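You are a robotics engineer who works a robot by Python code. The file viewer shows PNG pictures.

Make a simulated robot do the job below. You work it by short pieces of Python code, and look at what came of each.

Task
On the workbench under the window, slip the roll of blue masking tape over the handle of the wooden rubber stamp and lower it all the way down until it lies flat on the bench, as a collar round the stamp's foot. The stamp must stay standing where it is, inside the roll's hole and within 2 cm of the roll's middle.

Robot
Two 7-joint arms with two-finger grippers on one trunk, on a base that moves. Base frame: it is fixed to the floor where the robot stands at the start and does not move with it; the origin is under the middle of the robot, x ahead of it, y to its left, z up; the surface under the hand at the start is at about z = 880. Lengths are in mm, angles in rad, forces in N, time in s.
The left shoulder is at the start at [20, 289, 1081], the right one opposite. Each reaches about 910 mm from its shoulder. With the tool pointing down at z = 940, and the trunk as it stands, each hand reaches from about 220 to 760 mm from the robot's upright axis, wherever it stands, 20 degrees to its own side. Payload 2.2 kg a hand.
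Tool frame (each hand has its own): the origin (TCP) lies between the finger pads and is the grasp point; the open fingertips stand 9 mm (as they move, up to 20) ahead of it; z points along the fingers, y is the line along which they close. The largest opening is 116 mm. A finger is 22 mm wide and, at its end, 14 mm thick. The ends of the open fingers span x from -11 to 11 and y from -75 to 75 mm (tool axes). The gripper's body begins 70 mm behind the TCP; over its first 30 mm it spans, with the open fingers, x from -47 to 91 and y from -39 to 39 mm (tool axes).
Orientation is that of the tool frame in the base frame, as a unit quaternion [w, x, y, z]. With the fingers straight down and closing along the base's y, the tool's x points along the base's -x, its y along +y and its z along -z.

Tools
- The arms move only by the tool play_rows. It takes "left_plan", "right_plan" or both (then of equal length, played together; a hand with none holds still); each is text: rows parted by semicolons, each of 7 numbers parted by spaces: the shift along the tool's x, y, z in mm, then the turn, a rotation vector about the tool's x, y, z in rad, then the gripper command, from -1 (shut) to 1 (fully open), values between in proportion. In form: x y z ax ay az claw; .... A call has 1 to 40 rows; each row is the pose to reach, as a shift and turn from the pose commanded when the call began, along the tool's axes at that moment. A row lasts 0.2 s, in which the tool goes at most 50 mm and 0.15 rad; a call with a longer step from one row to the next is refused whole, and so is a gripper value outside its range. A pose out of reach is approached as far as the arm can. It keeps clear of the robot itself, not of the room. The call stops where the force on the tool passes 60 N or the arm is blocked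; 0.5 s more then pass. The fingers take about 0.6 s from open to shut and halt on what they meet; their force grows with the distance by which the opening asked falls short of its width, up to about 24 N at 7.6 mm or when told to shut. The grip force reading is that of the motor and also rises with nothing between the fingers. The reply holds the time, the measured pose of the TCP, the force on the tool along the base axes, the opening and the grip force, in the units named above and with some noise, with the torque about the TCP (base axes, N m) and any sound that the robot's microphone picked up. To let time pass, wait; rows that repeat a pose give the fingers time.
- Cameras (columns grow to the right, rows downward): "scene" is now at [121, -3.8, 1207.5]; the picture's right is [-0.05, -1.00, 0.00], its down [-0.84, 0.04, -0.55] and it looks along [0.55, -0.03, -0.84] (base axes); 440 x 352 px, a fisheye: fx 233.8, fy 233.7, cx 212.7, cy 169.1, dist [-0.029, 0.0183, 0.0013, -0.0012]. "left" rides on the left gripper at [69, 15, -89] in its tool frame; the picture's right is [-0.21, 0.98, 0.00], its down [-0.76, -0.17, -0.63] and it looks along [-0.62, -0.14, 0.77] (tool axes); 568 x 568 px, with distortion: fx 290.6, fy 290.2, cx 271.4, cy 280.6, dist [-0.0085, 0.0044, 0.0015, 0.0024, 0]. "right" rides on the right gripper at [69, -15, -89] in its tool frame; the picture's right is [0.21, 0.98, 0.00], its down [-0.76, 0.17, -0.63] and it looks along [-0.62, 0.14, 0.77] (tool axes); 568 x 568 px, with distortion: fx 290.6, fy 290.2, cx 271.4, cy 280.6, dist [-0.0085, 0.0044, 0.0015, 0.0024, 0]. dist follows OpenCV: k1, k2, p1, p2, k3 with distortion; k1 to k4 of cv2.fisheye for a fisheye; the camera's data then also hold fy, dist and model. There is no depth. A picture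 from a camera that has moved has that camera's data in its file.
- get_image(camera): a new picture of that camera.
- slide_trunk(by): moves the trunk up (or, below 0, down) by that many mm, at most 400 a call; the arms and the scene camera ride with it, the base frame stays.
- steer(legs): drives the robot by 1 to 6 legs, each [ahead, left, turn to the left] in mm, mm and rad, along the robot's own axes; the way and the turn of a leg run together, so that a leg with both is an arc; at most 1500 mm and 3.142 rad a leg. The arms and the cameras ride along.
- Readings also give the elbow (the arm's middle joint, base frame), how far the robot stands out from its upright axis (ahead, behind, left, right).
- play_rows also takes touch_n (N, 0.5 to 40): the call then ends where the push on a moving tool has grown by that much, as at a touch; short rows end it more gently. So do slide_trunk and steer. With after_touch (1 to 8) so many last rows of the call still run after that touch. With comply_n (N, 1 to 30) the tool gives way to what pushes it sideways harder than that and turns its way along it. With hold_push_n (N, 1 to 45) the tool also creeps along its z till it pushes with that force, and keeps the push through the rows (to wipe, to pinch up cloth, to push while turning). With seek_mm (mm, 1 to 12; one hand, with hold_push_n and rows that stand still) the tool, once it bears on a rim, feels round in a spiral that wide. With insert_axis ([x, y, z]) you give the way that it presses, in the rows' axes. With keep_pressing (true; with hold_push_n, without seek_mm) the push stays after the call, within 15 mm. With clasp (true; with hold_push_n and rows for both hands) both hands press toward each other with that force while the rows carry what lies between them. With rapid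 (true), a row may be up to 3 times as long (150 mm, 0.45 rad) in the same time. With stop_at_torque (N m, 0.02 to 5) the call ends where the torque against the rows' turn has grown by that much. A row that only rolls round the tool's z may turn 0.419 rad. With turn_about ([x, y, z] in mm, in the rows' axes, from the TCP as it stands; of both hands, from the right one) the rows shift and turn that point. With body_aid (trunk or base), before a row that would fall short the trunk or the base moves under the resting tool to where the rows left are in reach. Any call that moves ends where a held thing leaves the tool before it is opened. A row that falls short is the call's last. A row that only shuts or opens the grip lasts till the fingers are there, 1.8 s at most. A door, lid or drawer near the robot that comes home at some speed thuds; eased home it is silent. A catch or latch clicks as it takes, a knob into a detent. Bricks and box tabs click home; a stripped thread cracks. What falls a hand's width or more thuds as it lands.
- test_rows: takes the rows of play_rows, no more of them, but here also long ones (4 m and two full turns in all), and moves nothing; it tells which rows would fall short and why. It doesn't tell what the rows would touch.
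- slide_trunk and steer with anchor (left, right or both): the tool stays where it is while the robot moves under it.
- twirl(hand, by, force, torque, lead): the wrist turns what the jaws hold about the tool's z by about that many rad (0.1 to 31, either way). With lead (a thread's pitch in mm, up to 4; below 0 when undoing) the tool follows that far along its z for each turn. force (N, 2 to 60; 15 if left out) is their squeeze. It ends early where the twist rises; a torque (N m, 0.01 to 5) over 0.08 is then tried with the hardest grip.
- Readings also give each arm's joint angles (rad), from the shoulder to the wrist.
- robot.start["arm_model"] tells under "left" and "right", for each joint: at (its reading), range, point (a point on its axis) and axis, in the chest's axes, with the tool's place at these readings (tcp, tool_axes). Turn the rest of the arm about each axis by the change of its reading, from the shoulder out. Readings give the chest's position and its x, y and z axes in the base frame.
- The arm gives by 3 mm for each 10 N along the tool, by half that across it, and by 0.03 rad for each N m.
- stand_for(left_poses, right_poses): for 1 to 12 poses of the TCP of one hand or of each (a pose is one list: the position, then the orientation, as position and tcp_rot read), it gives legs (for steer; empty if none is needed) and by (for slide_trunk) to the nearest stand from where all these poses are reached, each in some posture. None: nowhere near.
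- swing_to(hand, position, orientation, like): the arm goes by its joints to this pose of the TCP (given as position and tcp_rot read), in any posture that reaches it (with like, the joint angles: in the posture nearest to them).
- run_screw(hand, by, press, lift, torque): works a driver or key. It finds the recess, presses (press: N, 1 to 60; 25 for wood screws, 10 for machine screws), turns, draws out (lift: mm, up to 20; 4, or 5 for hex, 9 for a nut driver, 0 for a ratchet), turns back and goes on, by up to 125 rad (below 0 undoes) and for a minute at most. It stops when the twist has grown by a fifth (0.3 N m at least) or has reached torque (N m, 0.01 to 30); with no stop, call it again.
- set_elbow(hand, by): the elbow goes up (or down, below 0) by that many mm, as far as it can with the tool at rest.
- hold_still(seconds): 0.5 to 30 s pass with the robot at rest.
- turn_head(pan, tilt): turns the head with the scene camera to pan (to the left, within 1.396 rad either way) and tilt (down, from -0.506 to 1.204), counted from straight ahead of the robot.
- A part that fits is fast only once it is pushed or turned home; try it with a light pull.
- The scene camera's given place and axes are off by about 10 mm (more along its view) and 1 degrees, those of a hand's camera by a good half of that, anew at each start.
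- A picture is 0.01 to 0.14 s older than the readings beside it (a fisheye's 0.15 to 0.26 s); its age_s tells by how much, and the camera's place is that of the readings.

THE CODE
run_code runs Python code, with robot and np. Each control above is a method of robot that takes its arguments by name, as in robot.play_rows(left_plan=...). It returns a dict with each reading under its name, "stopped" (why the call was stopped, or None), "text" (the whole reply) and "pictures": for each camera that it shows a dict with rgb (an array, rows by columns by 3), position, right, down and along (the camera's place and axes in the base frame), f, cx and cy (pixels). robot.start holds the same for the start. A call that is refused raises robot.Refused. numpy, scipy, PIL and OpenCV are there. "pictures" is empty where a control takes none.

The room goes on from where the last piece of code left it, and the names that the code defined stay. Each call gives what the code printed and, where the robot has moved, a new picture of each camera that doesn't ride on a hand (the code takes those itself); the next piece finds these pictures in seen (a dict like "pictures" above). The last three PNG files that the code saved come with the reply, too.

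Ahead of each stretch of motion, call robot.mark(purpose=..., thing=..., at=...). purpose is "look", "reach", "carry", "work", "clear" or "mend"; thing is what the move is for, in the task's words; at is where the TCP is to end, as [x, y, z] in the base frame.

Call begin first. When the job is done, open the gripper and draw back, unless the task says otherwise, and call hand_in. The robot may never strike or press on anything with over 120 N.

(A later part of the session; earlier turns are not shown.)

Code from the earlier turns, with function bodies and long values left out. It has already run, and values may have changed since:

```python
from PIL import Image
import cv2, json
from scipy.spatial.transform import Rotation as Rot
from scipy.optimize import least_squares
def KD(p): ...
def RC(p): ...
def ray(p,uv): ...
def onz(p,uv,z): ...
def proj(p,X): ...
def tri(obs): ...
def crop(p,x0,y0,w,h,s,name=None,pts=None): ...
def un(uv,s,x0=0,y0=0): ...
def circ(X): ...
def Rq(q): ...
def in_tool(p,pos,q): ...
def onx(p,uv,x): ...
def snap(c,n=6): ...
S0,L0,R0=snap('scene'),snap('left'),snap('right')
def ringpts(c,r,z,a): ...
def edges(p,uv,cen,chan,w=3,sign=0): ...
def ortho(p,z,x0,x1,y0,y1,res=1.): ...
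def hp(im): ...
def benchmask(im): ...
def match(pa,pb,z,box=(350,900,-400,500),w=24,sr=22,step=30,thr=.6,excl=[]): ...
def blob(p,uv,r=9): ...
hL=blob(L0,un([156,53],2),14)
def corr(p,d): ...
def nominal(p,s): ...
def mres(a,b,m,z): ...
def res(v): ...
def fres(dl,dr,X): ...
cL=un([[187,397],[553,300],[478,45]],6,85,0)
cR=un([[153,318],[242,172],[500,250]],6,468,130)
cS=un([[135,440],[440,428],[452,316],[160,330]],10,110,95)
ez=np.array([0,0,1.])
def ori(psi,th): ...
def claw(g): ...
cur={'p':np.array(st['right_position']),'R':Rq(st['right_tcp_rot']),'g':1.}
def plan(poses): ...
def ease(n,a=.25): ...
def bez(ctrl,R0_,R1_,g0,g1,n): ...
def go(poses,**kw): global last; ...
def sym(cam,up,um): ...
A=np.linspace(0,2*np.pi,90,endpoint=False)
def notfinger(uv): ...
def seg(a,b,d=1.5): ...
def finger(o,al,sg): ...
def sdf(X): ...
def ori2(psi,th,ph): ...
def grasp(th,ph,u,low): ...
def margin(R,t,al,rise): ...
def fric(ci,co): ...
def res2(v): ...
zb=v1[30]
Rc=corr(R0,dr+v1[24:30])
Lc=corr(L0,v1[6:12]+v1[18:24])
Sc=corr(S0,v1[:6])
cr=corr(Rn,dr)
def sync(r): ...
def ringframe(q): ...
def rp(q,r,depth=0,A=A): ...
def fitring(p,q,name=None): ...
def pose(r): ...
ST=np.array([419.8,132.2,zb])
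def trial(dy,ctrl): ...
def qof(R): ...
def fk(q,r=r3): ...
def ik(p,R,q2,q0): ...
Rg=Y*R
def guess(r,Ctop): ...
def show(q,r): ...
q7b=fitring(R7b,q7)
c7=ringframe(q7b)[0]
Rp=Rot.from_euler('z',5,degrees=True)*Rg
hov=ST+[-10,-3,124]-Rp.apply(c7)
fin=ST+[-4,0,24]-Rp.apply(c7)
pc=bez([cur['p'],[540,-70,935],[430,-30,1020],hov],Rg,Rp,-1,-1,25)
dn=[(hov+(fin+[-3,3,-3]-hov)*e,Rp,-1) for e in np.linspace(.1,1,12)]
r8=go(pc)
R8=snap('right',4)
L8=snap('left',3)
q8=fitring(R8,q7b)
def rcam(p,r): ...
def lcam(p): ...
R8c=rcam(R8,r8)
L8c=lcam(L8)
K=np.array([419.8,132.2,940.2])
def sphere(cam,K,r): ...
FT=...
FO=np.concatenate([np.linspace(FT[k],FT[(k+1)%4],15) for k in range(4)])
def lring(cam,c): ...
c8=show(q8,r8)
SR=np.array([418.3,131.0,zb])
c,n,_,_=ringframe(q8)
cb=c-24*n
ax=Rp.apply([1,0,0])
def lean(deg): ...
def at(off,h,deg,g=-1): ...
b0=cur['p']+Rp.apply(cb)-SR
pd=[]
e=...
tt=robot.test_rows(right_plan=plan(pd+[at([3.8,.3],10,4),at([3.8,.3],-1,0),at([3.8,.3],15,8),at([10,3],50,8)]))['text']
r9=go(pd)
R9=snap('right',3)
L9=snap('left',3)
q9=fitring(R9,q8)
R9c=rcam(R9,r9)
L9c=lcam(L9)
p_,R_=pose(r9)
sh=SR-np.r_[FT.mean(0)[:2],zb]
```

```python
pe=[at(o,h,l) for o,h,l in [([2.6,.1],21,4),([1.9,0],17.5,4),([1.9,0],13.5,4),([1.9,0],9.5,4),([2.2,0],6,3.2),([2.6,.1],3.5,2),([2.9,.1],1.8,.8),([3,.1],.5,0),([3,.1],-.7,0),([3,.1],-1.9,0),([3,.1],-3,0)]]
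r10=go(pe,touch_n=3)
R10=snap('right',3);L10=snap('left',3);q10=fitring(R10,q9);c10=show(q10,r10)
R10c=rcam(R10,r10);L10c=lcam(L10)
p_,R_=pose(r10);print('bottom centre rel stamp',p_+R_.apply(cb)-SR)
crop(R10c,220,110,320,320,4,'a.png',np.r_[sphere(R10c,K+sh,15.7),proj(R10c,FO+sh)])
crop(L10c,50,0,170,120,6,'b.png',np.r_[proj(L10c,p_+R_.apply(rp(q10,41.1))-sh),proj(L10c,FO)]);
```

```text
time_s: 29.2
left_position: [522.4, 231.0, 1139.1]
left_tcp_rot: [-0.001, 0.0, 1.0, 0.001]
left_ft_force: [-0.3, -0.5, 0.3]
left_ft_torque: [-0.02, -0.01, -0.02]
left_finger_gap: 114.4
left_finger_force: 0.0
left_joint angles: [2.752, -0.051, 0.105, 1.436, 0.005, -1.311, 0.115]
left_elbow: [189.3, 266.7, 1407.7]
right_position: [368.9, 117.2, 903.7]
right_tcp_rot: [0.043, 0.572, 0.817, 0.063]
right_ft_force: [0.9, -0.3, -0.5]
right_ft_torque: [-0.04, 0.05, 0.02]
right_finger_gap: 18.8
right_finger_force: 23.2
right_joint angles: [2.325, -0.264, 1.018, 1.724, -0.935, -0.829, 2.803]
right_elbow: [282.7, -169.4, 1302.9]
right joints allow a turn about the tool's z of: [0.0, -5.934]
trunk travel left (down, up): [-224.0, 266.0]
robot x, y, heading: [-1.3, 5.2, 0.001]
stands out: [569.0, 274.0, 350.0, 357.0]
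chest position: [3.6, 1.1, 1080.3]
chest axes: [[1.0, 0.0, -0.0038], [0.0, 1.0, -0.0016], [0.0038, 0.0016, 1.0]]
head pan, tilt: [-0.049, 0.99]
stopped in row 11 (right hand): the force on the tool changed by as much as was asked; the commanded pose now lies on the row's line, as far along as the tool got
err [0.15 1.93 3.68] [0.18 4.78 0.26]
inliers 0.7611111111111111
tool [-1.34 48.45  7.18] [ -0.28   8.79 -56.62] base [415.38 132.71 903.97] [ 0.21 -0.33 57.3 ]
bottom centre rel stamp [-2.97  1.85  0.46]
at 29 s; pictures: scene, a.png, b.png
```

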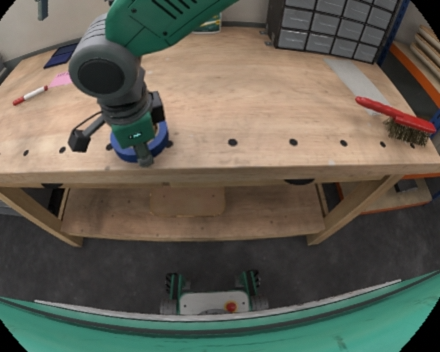

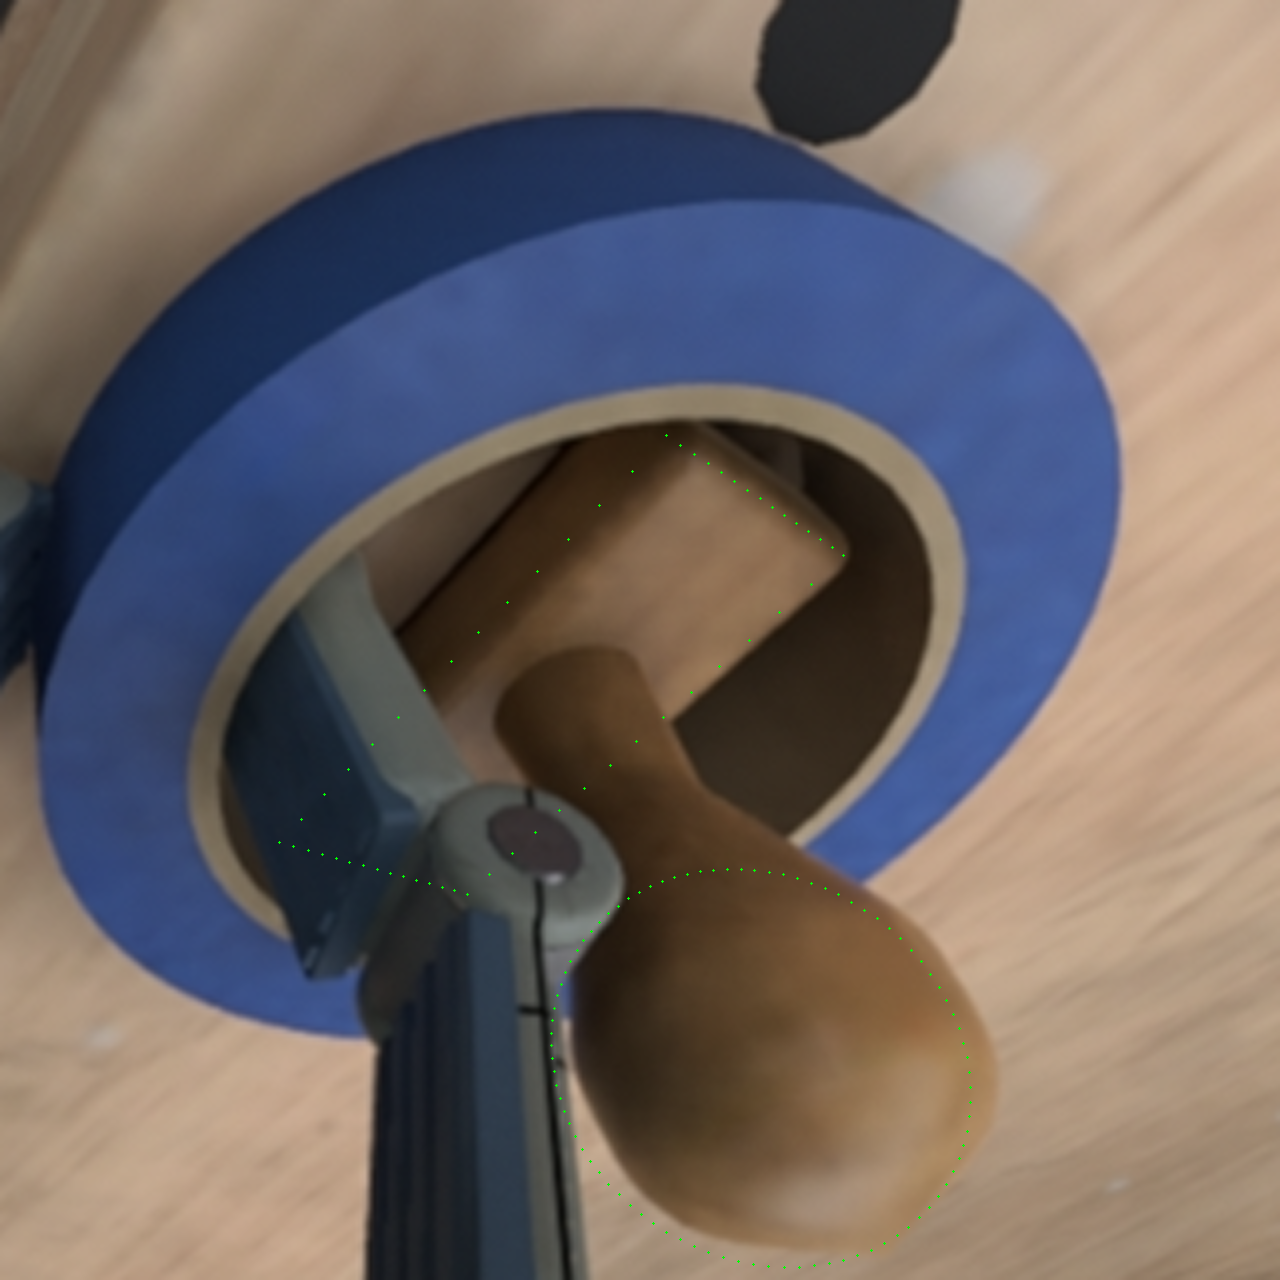

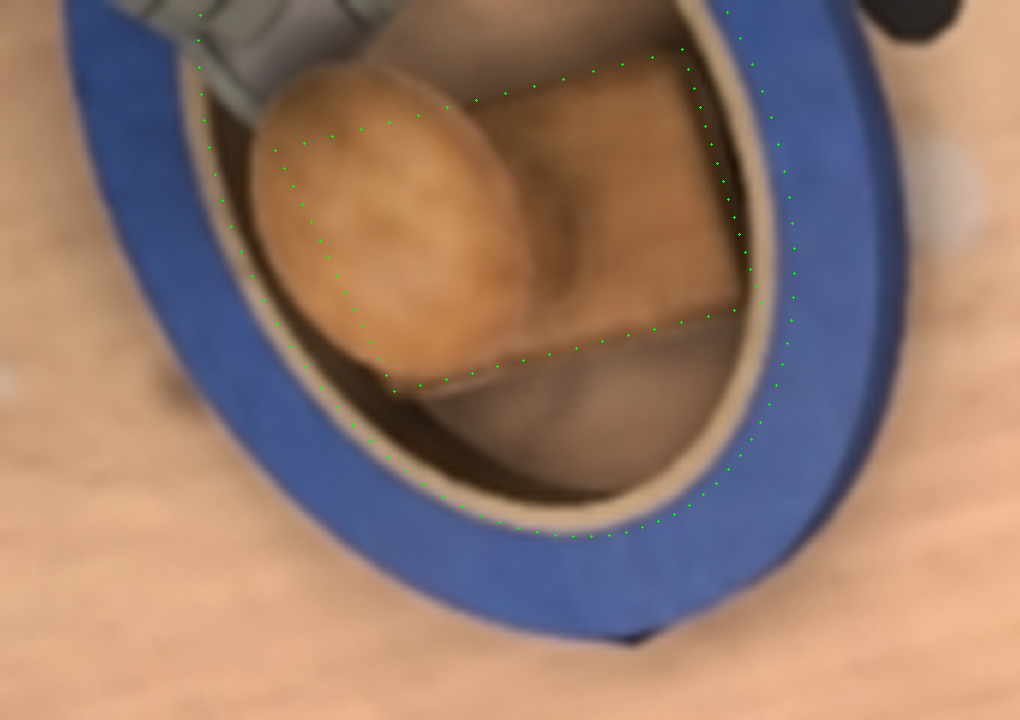

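```python
sync(r10);p0,R0_=cur['p'].copy(),cur['R']
tip=np.array([0,10,17.]);T0=p0+R0_.apply(tip);out=-np.cross(ax,ez);print('out',out)
g=claw(25.5)
def wd(rise,o,deg):
    R=Rot.from_rotvec(-np.radians(deg)*ax)*R0_;return (T0+rise*ez+o*out-R.apply(tip),R,g)
pw=[wd(3,.4,2.5),wd(8,.7,5.5),wd(15,.9,7.5),wd(25,1.5,8),wd(39,5,8),wd(57,9,8)]
end=np.array([385,-130,1090.]);Re=Rot.from_euler('z',25,degrees=True)*R0_
tail=bez([pw[-1][0],pw[-1][0]+[-15,-8,85],[365,0,1075],end],pw[-1][1],Re,g,g,400)
sp=np.array([22,26,29,31,32,32,32,31,28,23,17,11,4.]);ee=np.cumsum(sp)/sp.sum();E=ease(400)
for k,e in enumerate(ee):
    p,R,_=tail[min(399,np.searchsorted(E,e))];pw.append((p,R,g+(1-g)*np.clip((k-2)/7,0,1)))
tt=robot.test_rows(right_plan=plan(pw))['text'];print(tt);print(np.array([p for p,_,_ in pw]))
assert 'every row' in tt and out[0]<0
robot.mark(purpose='clear',thing='roll of blue masking tape',at=[float(x) for x in end])
r11=go([(p0,R0_,g)])
R11=snap('right',2);q11=fitring(R11,q10);show(q11,r11);crop(R11,220,110,320,320,3,'a.png');
```

```text
out [-0.94 -0.34  0.  ]
every row is in reach
[[ 367.91  116.84  906.14]
 [ 366.92  116.48  910.43]
 [ 366.28  116.25  916.94]
 [ 365.61  116.    926.82]
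 [ 362.32  114.8   940.82]
 [ 358.56  113.44  958.82]
 [ 355.5   109.34  979.31]
 [ 353.69   98.76 1001.8 ]
 [ 353.91   81.36 1022.3 ]
 [ 356.02   58.19 1039.62]
 [ 359.59   30.75 1053.66]
 [ 363.76    2.87 1064.05]
 [ 368.29  -25.7  1072.16]
 [ 372.83  -53.71 1078.4 ]
 [ 377.1   -80.   1083.13]
 [ 380.44 -100.89 1086.29]
 [ 382.86 -116.19 1088.33]
 [ 384.45 -126.41 1089.58]
 [ 385.   -130.   1090.  ]]
time_s: 30.0
left_position: [522.4, 231.1, 1139.2]
left_tcp_rot: [-0.001, 0.0, 1.0, 0.0]
left_ft_force: [-1.5, 0.2, 0.2]
left_mean force: [0.04, -0.01, 0.2]
left_ft_torque: [0.01, 0.03, 0.04]
left_finger_gap: 114.4
left_finger_force: 0.0
left_joint angles: [2.752, -0.051, 0.105, 1.436, 0.005, -1.311, 0.115]
left_elbow: [189.3, 266.7, 1407.7]
right_position: [369.1, 117.3, 903.6]
right_tcp_rot: [0.044, 0.571, 0.817, 0.062]
right_ft_force: [0.9, 0.3, 1.6]
right_mean force: [0.34, 0.05, 0.74]
right_ft_torque: [0.03, 0.02, 0.0]
right_finger_gap: 23.6
right_finger_force: 0.1
right_joint angles: [2.325, -0.265, 1.018, 1.723, -0.934, -0.829, 2.801]
right_elbow: [280.6, -167.6, 1304.4]
right joints allow a turn about the tool's z of: [0.0, -5.934]
trunk travel left (down, up): [-224.0, 266.0]
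robot x, y, heading: [-1.3, 5.2, 0.001]
stands out: [569.0, 274.0, 350.0, 357.0]
chest position: [3.6, 1.2, 1080.3]
chest axes: [[1.0, 0.0, -0.0038], [0.0, 1.0, -0.0016], [0.0038, 0.0016, 1.0]]
head pan, tilt: [-0.049, 0.99]
err [ 0.2  0.1 -0.1] [-2.86 -0.62  1.42]
inliers 0.7777777777777778
tool [-1.31 48.24  7.15] [ -0.33   8.72 -56.63] base [415.34 132.83 903.85] [ 0.12 -0.24 57.3 ]
at 30 s; pictures: scene, a.png
```

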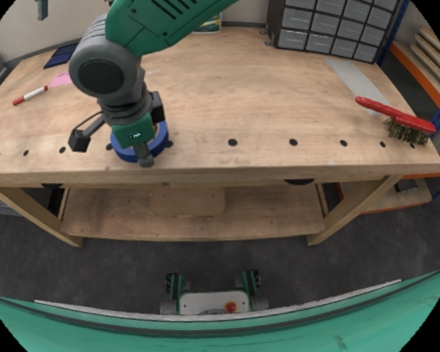

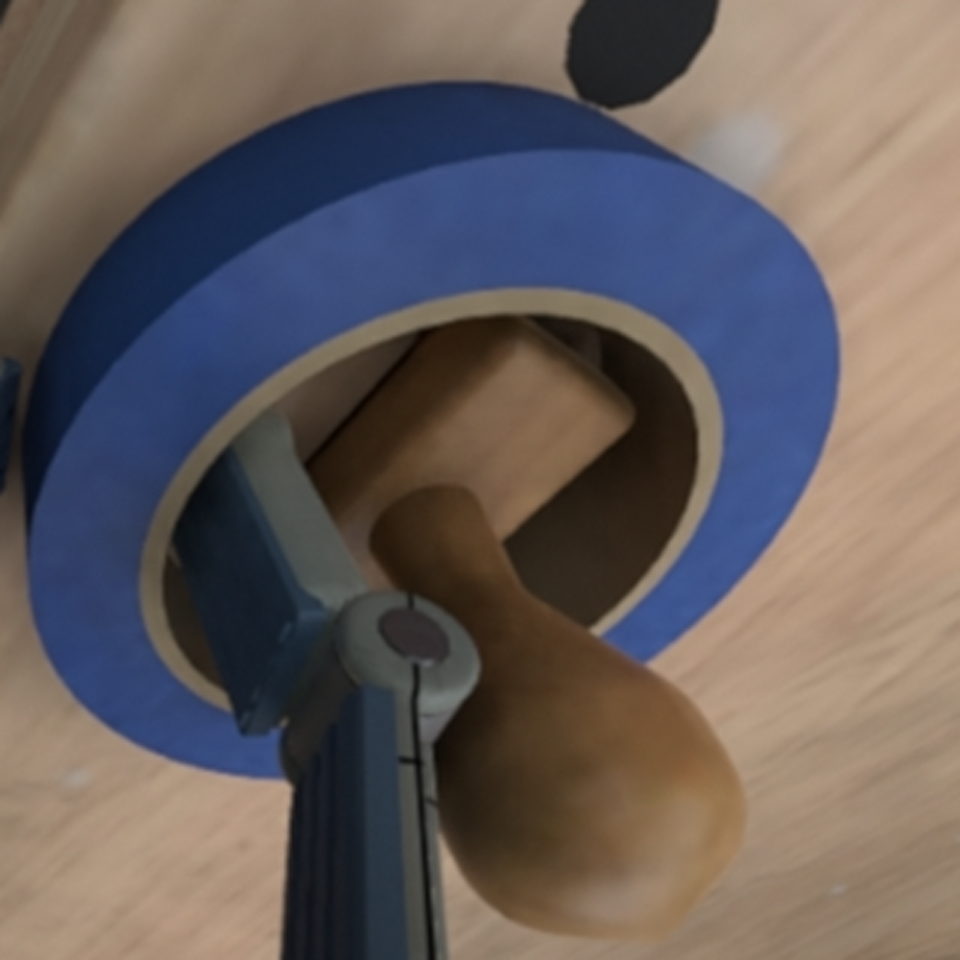

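```python
pw[:3]=[wd(3,.1,2.5),wd(8,.3,5.3),wd(15,.5,7.3)]
r12=go(pw)
S12,L12,R12=snap('scene',3),snap('left',3),snap('right',3)
L12c=lcam(L12);lring(L12c,np.array([417,132.5,zb+24]));print('stamp',FT.mean(0))
Image.fromarray(np.vstack([crop(S0,0,0,440,190,3),crop(S12,0,0,440,190,3)])).save('a.png')
Image.fromarray(np.hstack([crop(L0,50,0,170,120,4),crop(L12,50,0,170,120,4)])).save('b.png')
Image.fromarray(np.hstack([crop(S12,95,90,90,90,7),cv2.resize(R12['rgb'],(630,630))])).save('c.png')
```

```text
time_s: 34.9
left_position: [523.0, 231.0, 1138.4]
left_tcp_rot: [-0.001, 0.0, 1.0, 0.001]
left_ft_force: [-0.2, 0.5, 0.1]
left_ft_torque: [-0.01, -0.03, 0.0]
left_finger_gap: 114.4
left_finger_force: 0.0
left_joint angles: [2.751, -0.049, 0.105, 1.438, 0.005, -1.307, 0.113]
left_elbow: [186.7, 266.8, 1409.0]
right_position: [383.7, -131.1, 1089.3]
right_tcp_rot: [0.031, 0.383, 0.921, 0.073]
right_ft_force: [0.0, 0.8, -0.8]
right_ft_torque: [-0.03, -0.01, 0.02]
right_finger_gap: 114.3
right_finger_force: 0.1
right_joint angles: [2.482, 0.579, 1.175, 2.037, -0.911, -1.278, 2.049]
right_elbow: [226.6, -464.1, 1325.1]
right joints allow a turn about the tool's z of: [1.571, -5.236]
trunk travel left (down, up): [-224.0, 266.0]
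robot x, y, heading: [-1.3, 5.2, 0.001]
stands out: [569.0, 274.0, 348.0, 540.0]
chest position: [3.4, -0.3, 1080.5]
chest axes: [[1.0, 0.0, -0.0037], [0.0, 1.0, 0.0005], [0.0037, -0.0005, 1.0]]
head pan, tilt: [-0.049, 0.99]
err [-1.3 -1.1 -0.7] [ 2.14 -6.38 -3.14]
left cam ring [415.65 132.35] 0.06
stamp [420.2  132.   894.64]
at 35 s; pictures: scene, a.png, b.png, c.png
```

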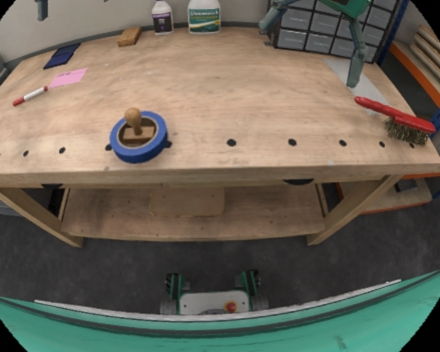

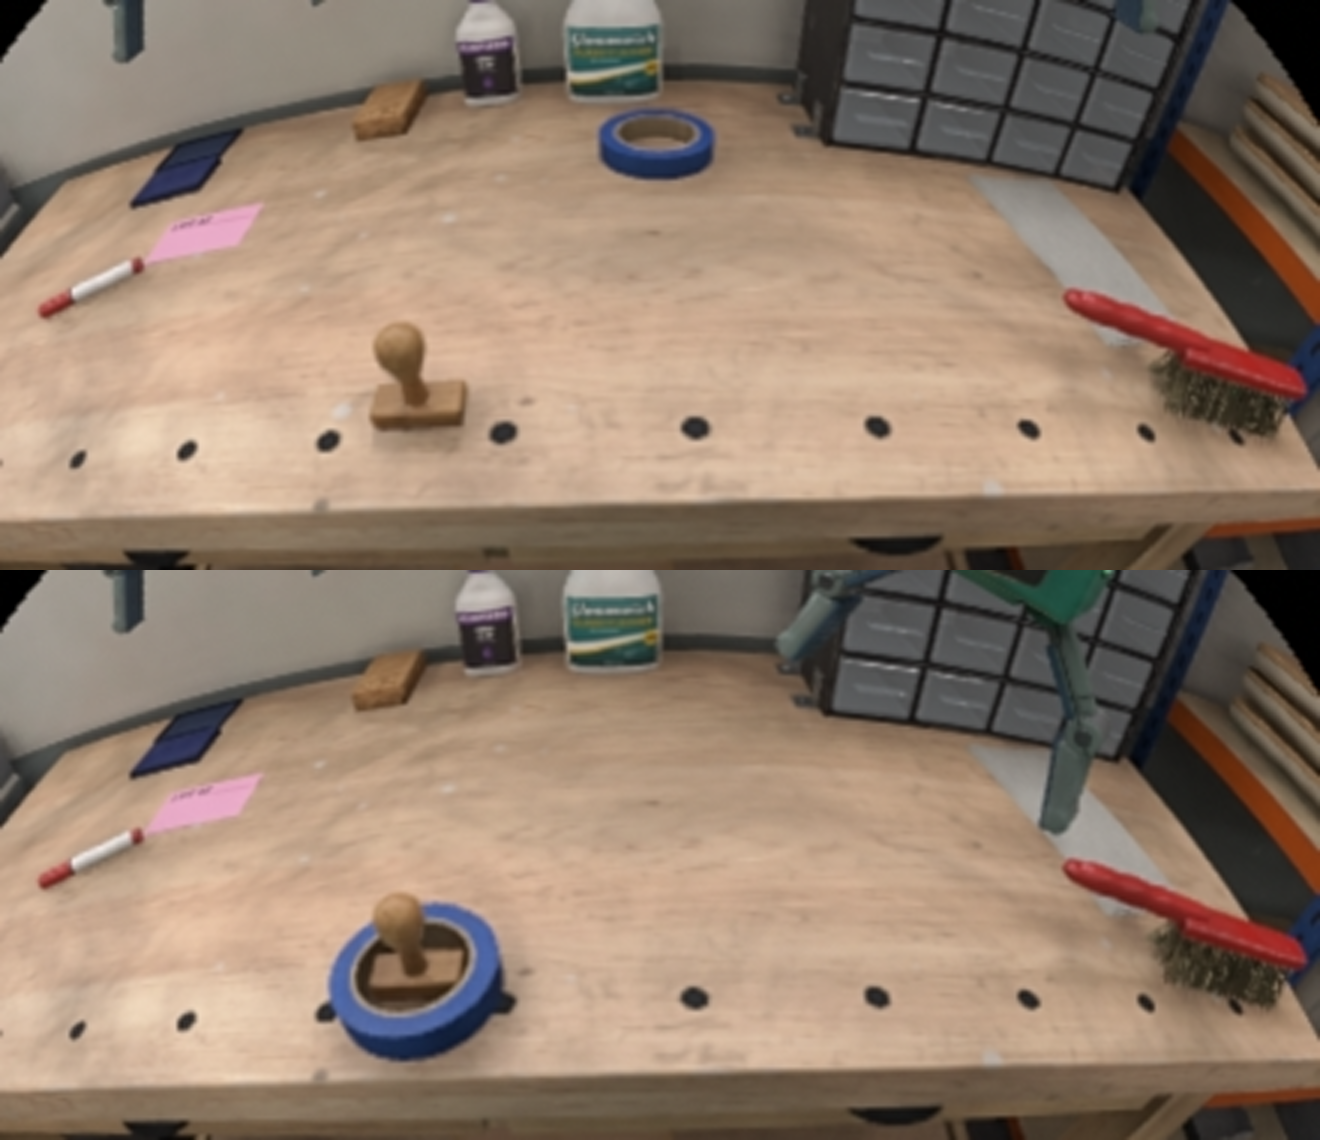

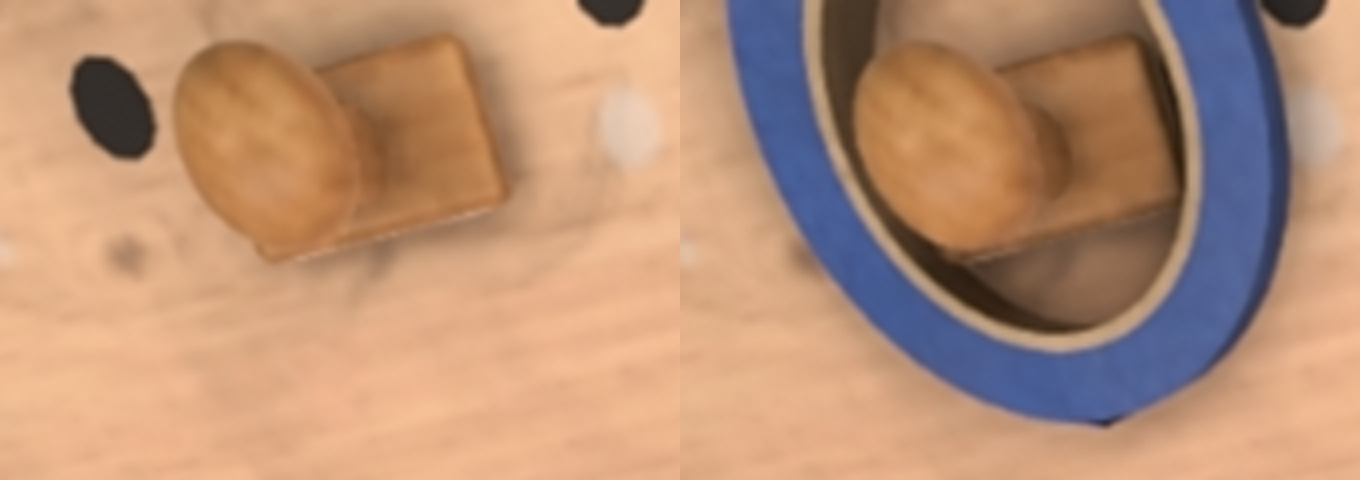

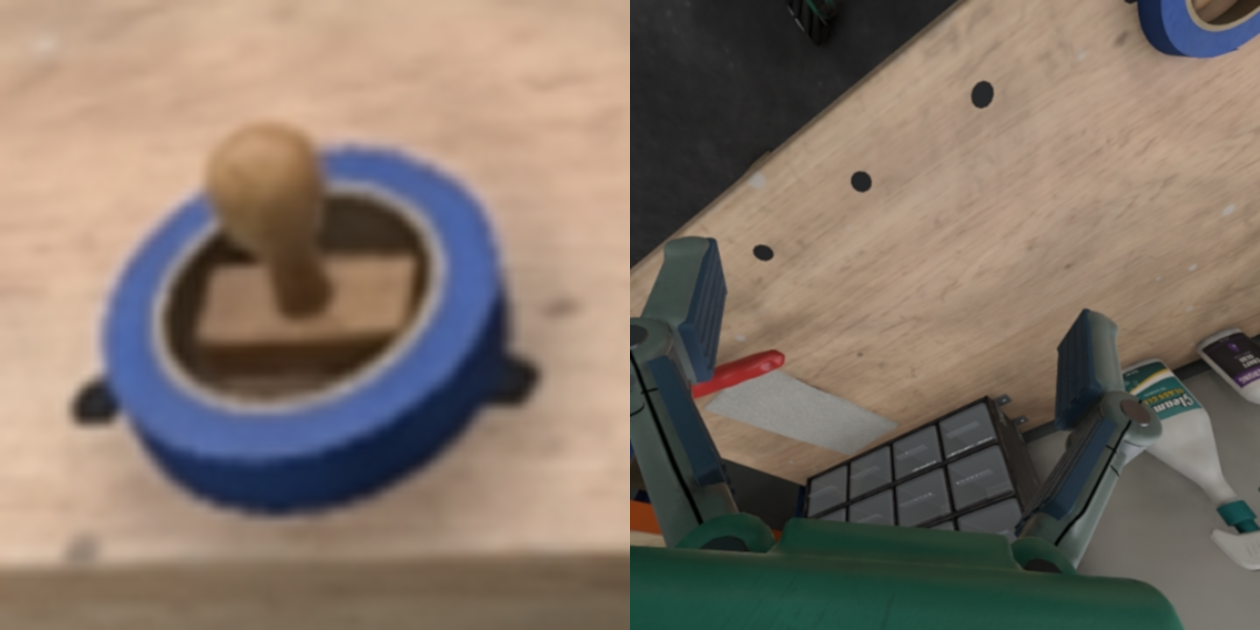

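Request:
hand_in()

```text
Handed in.
```

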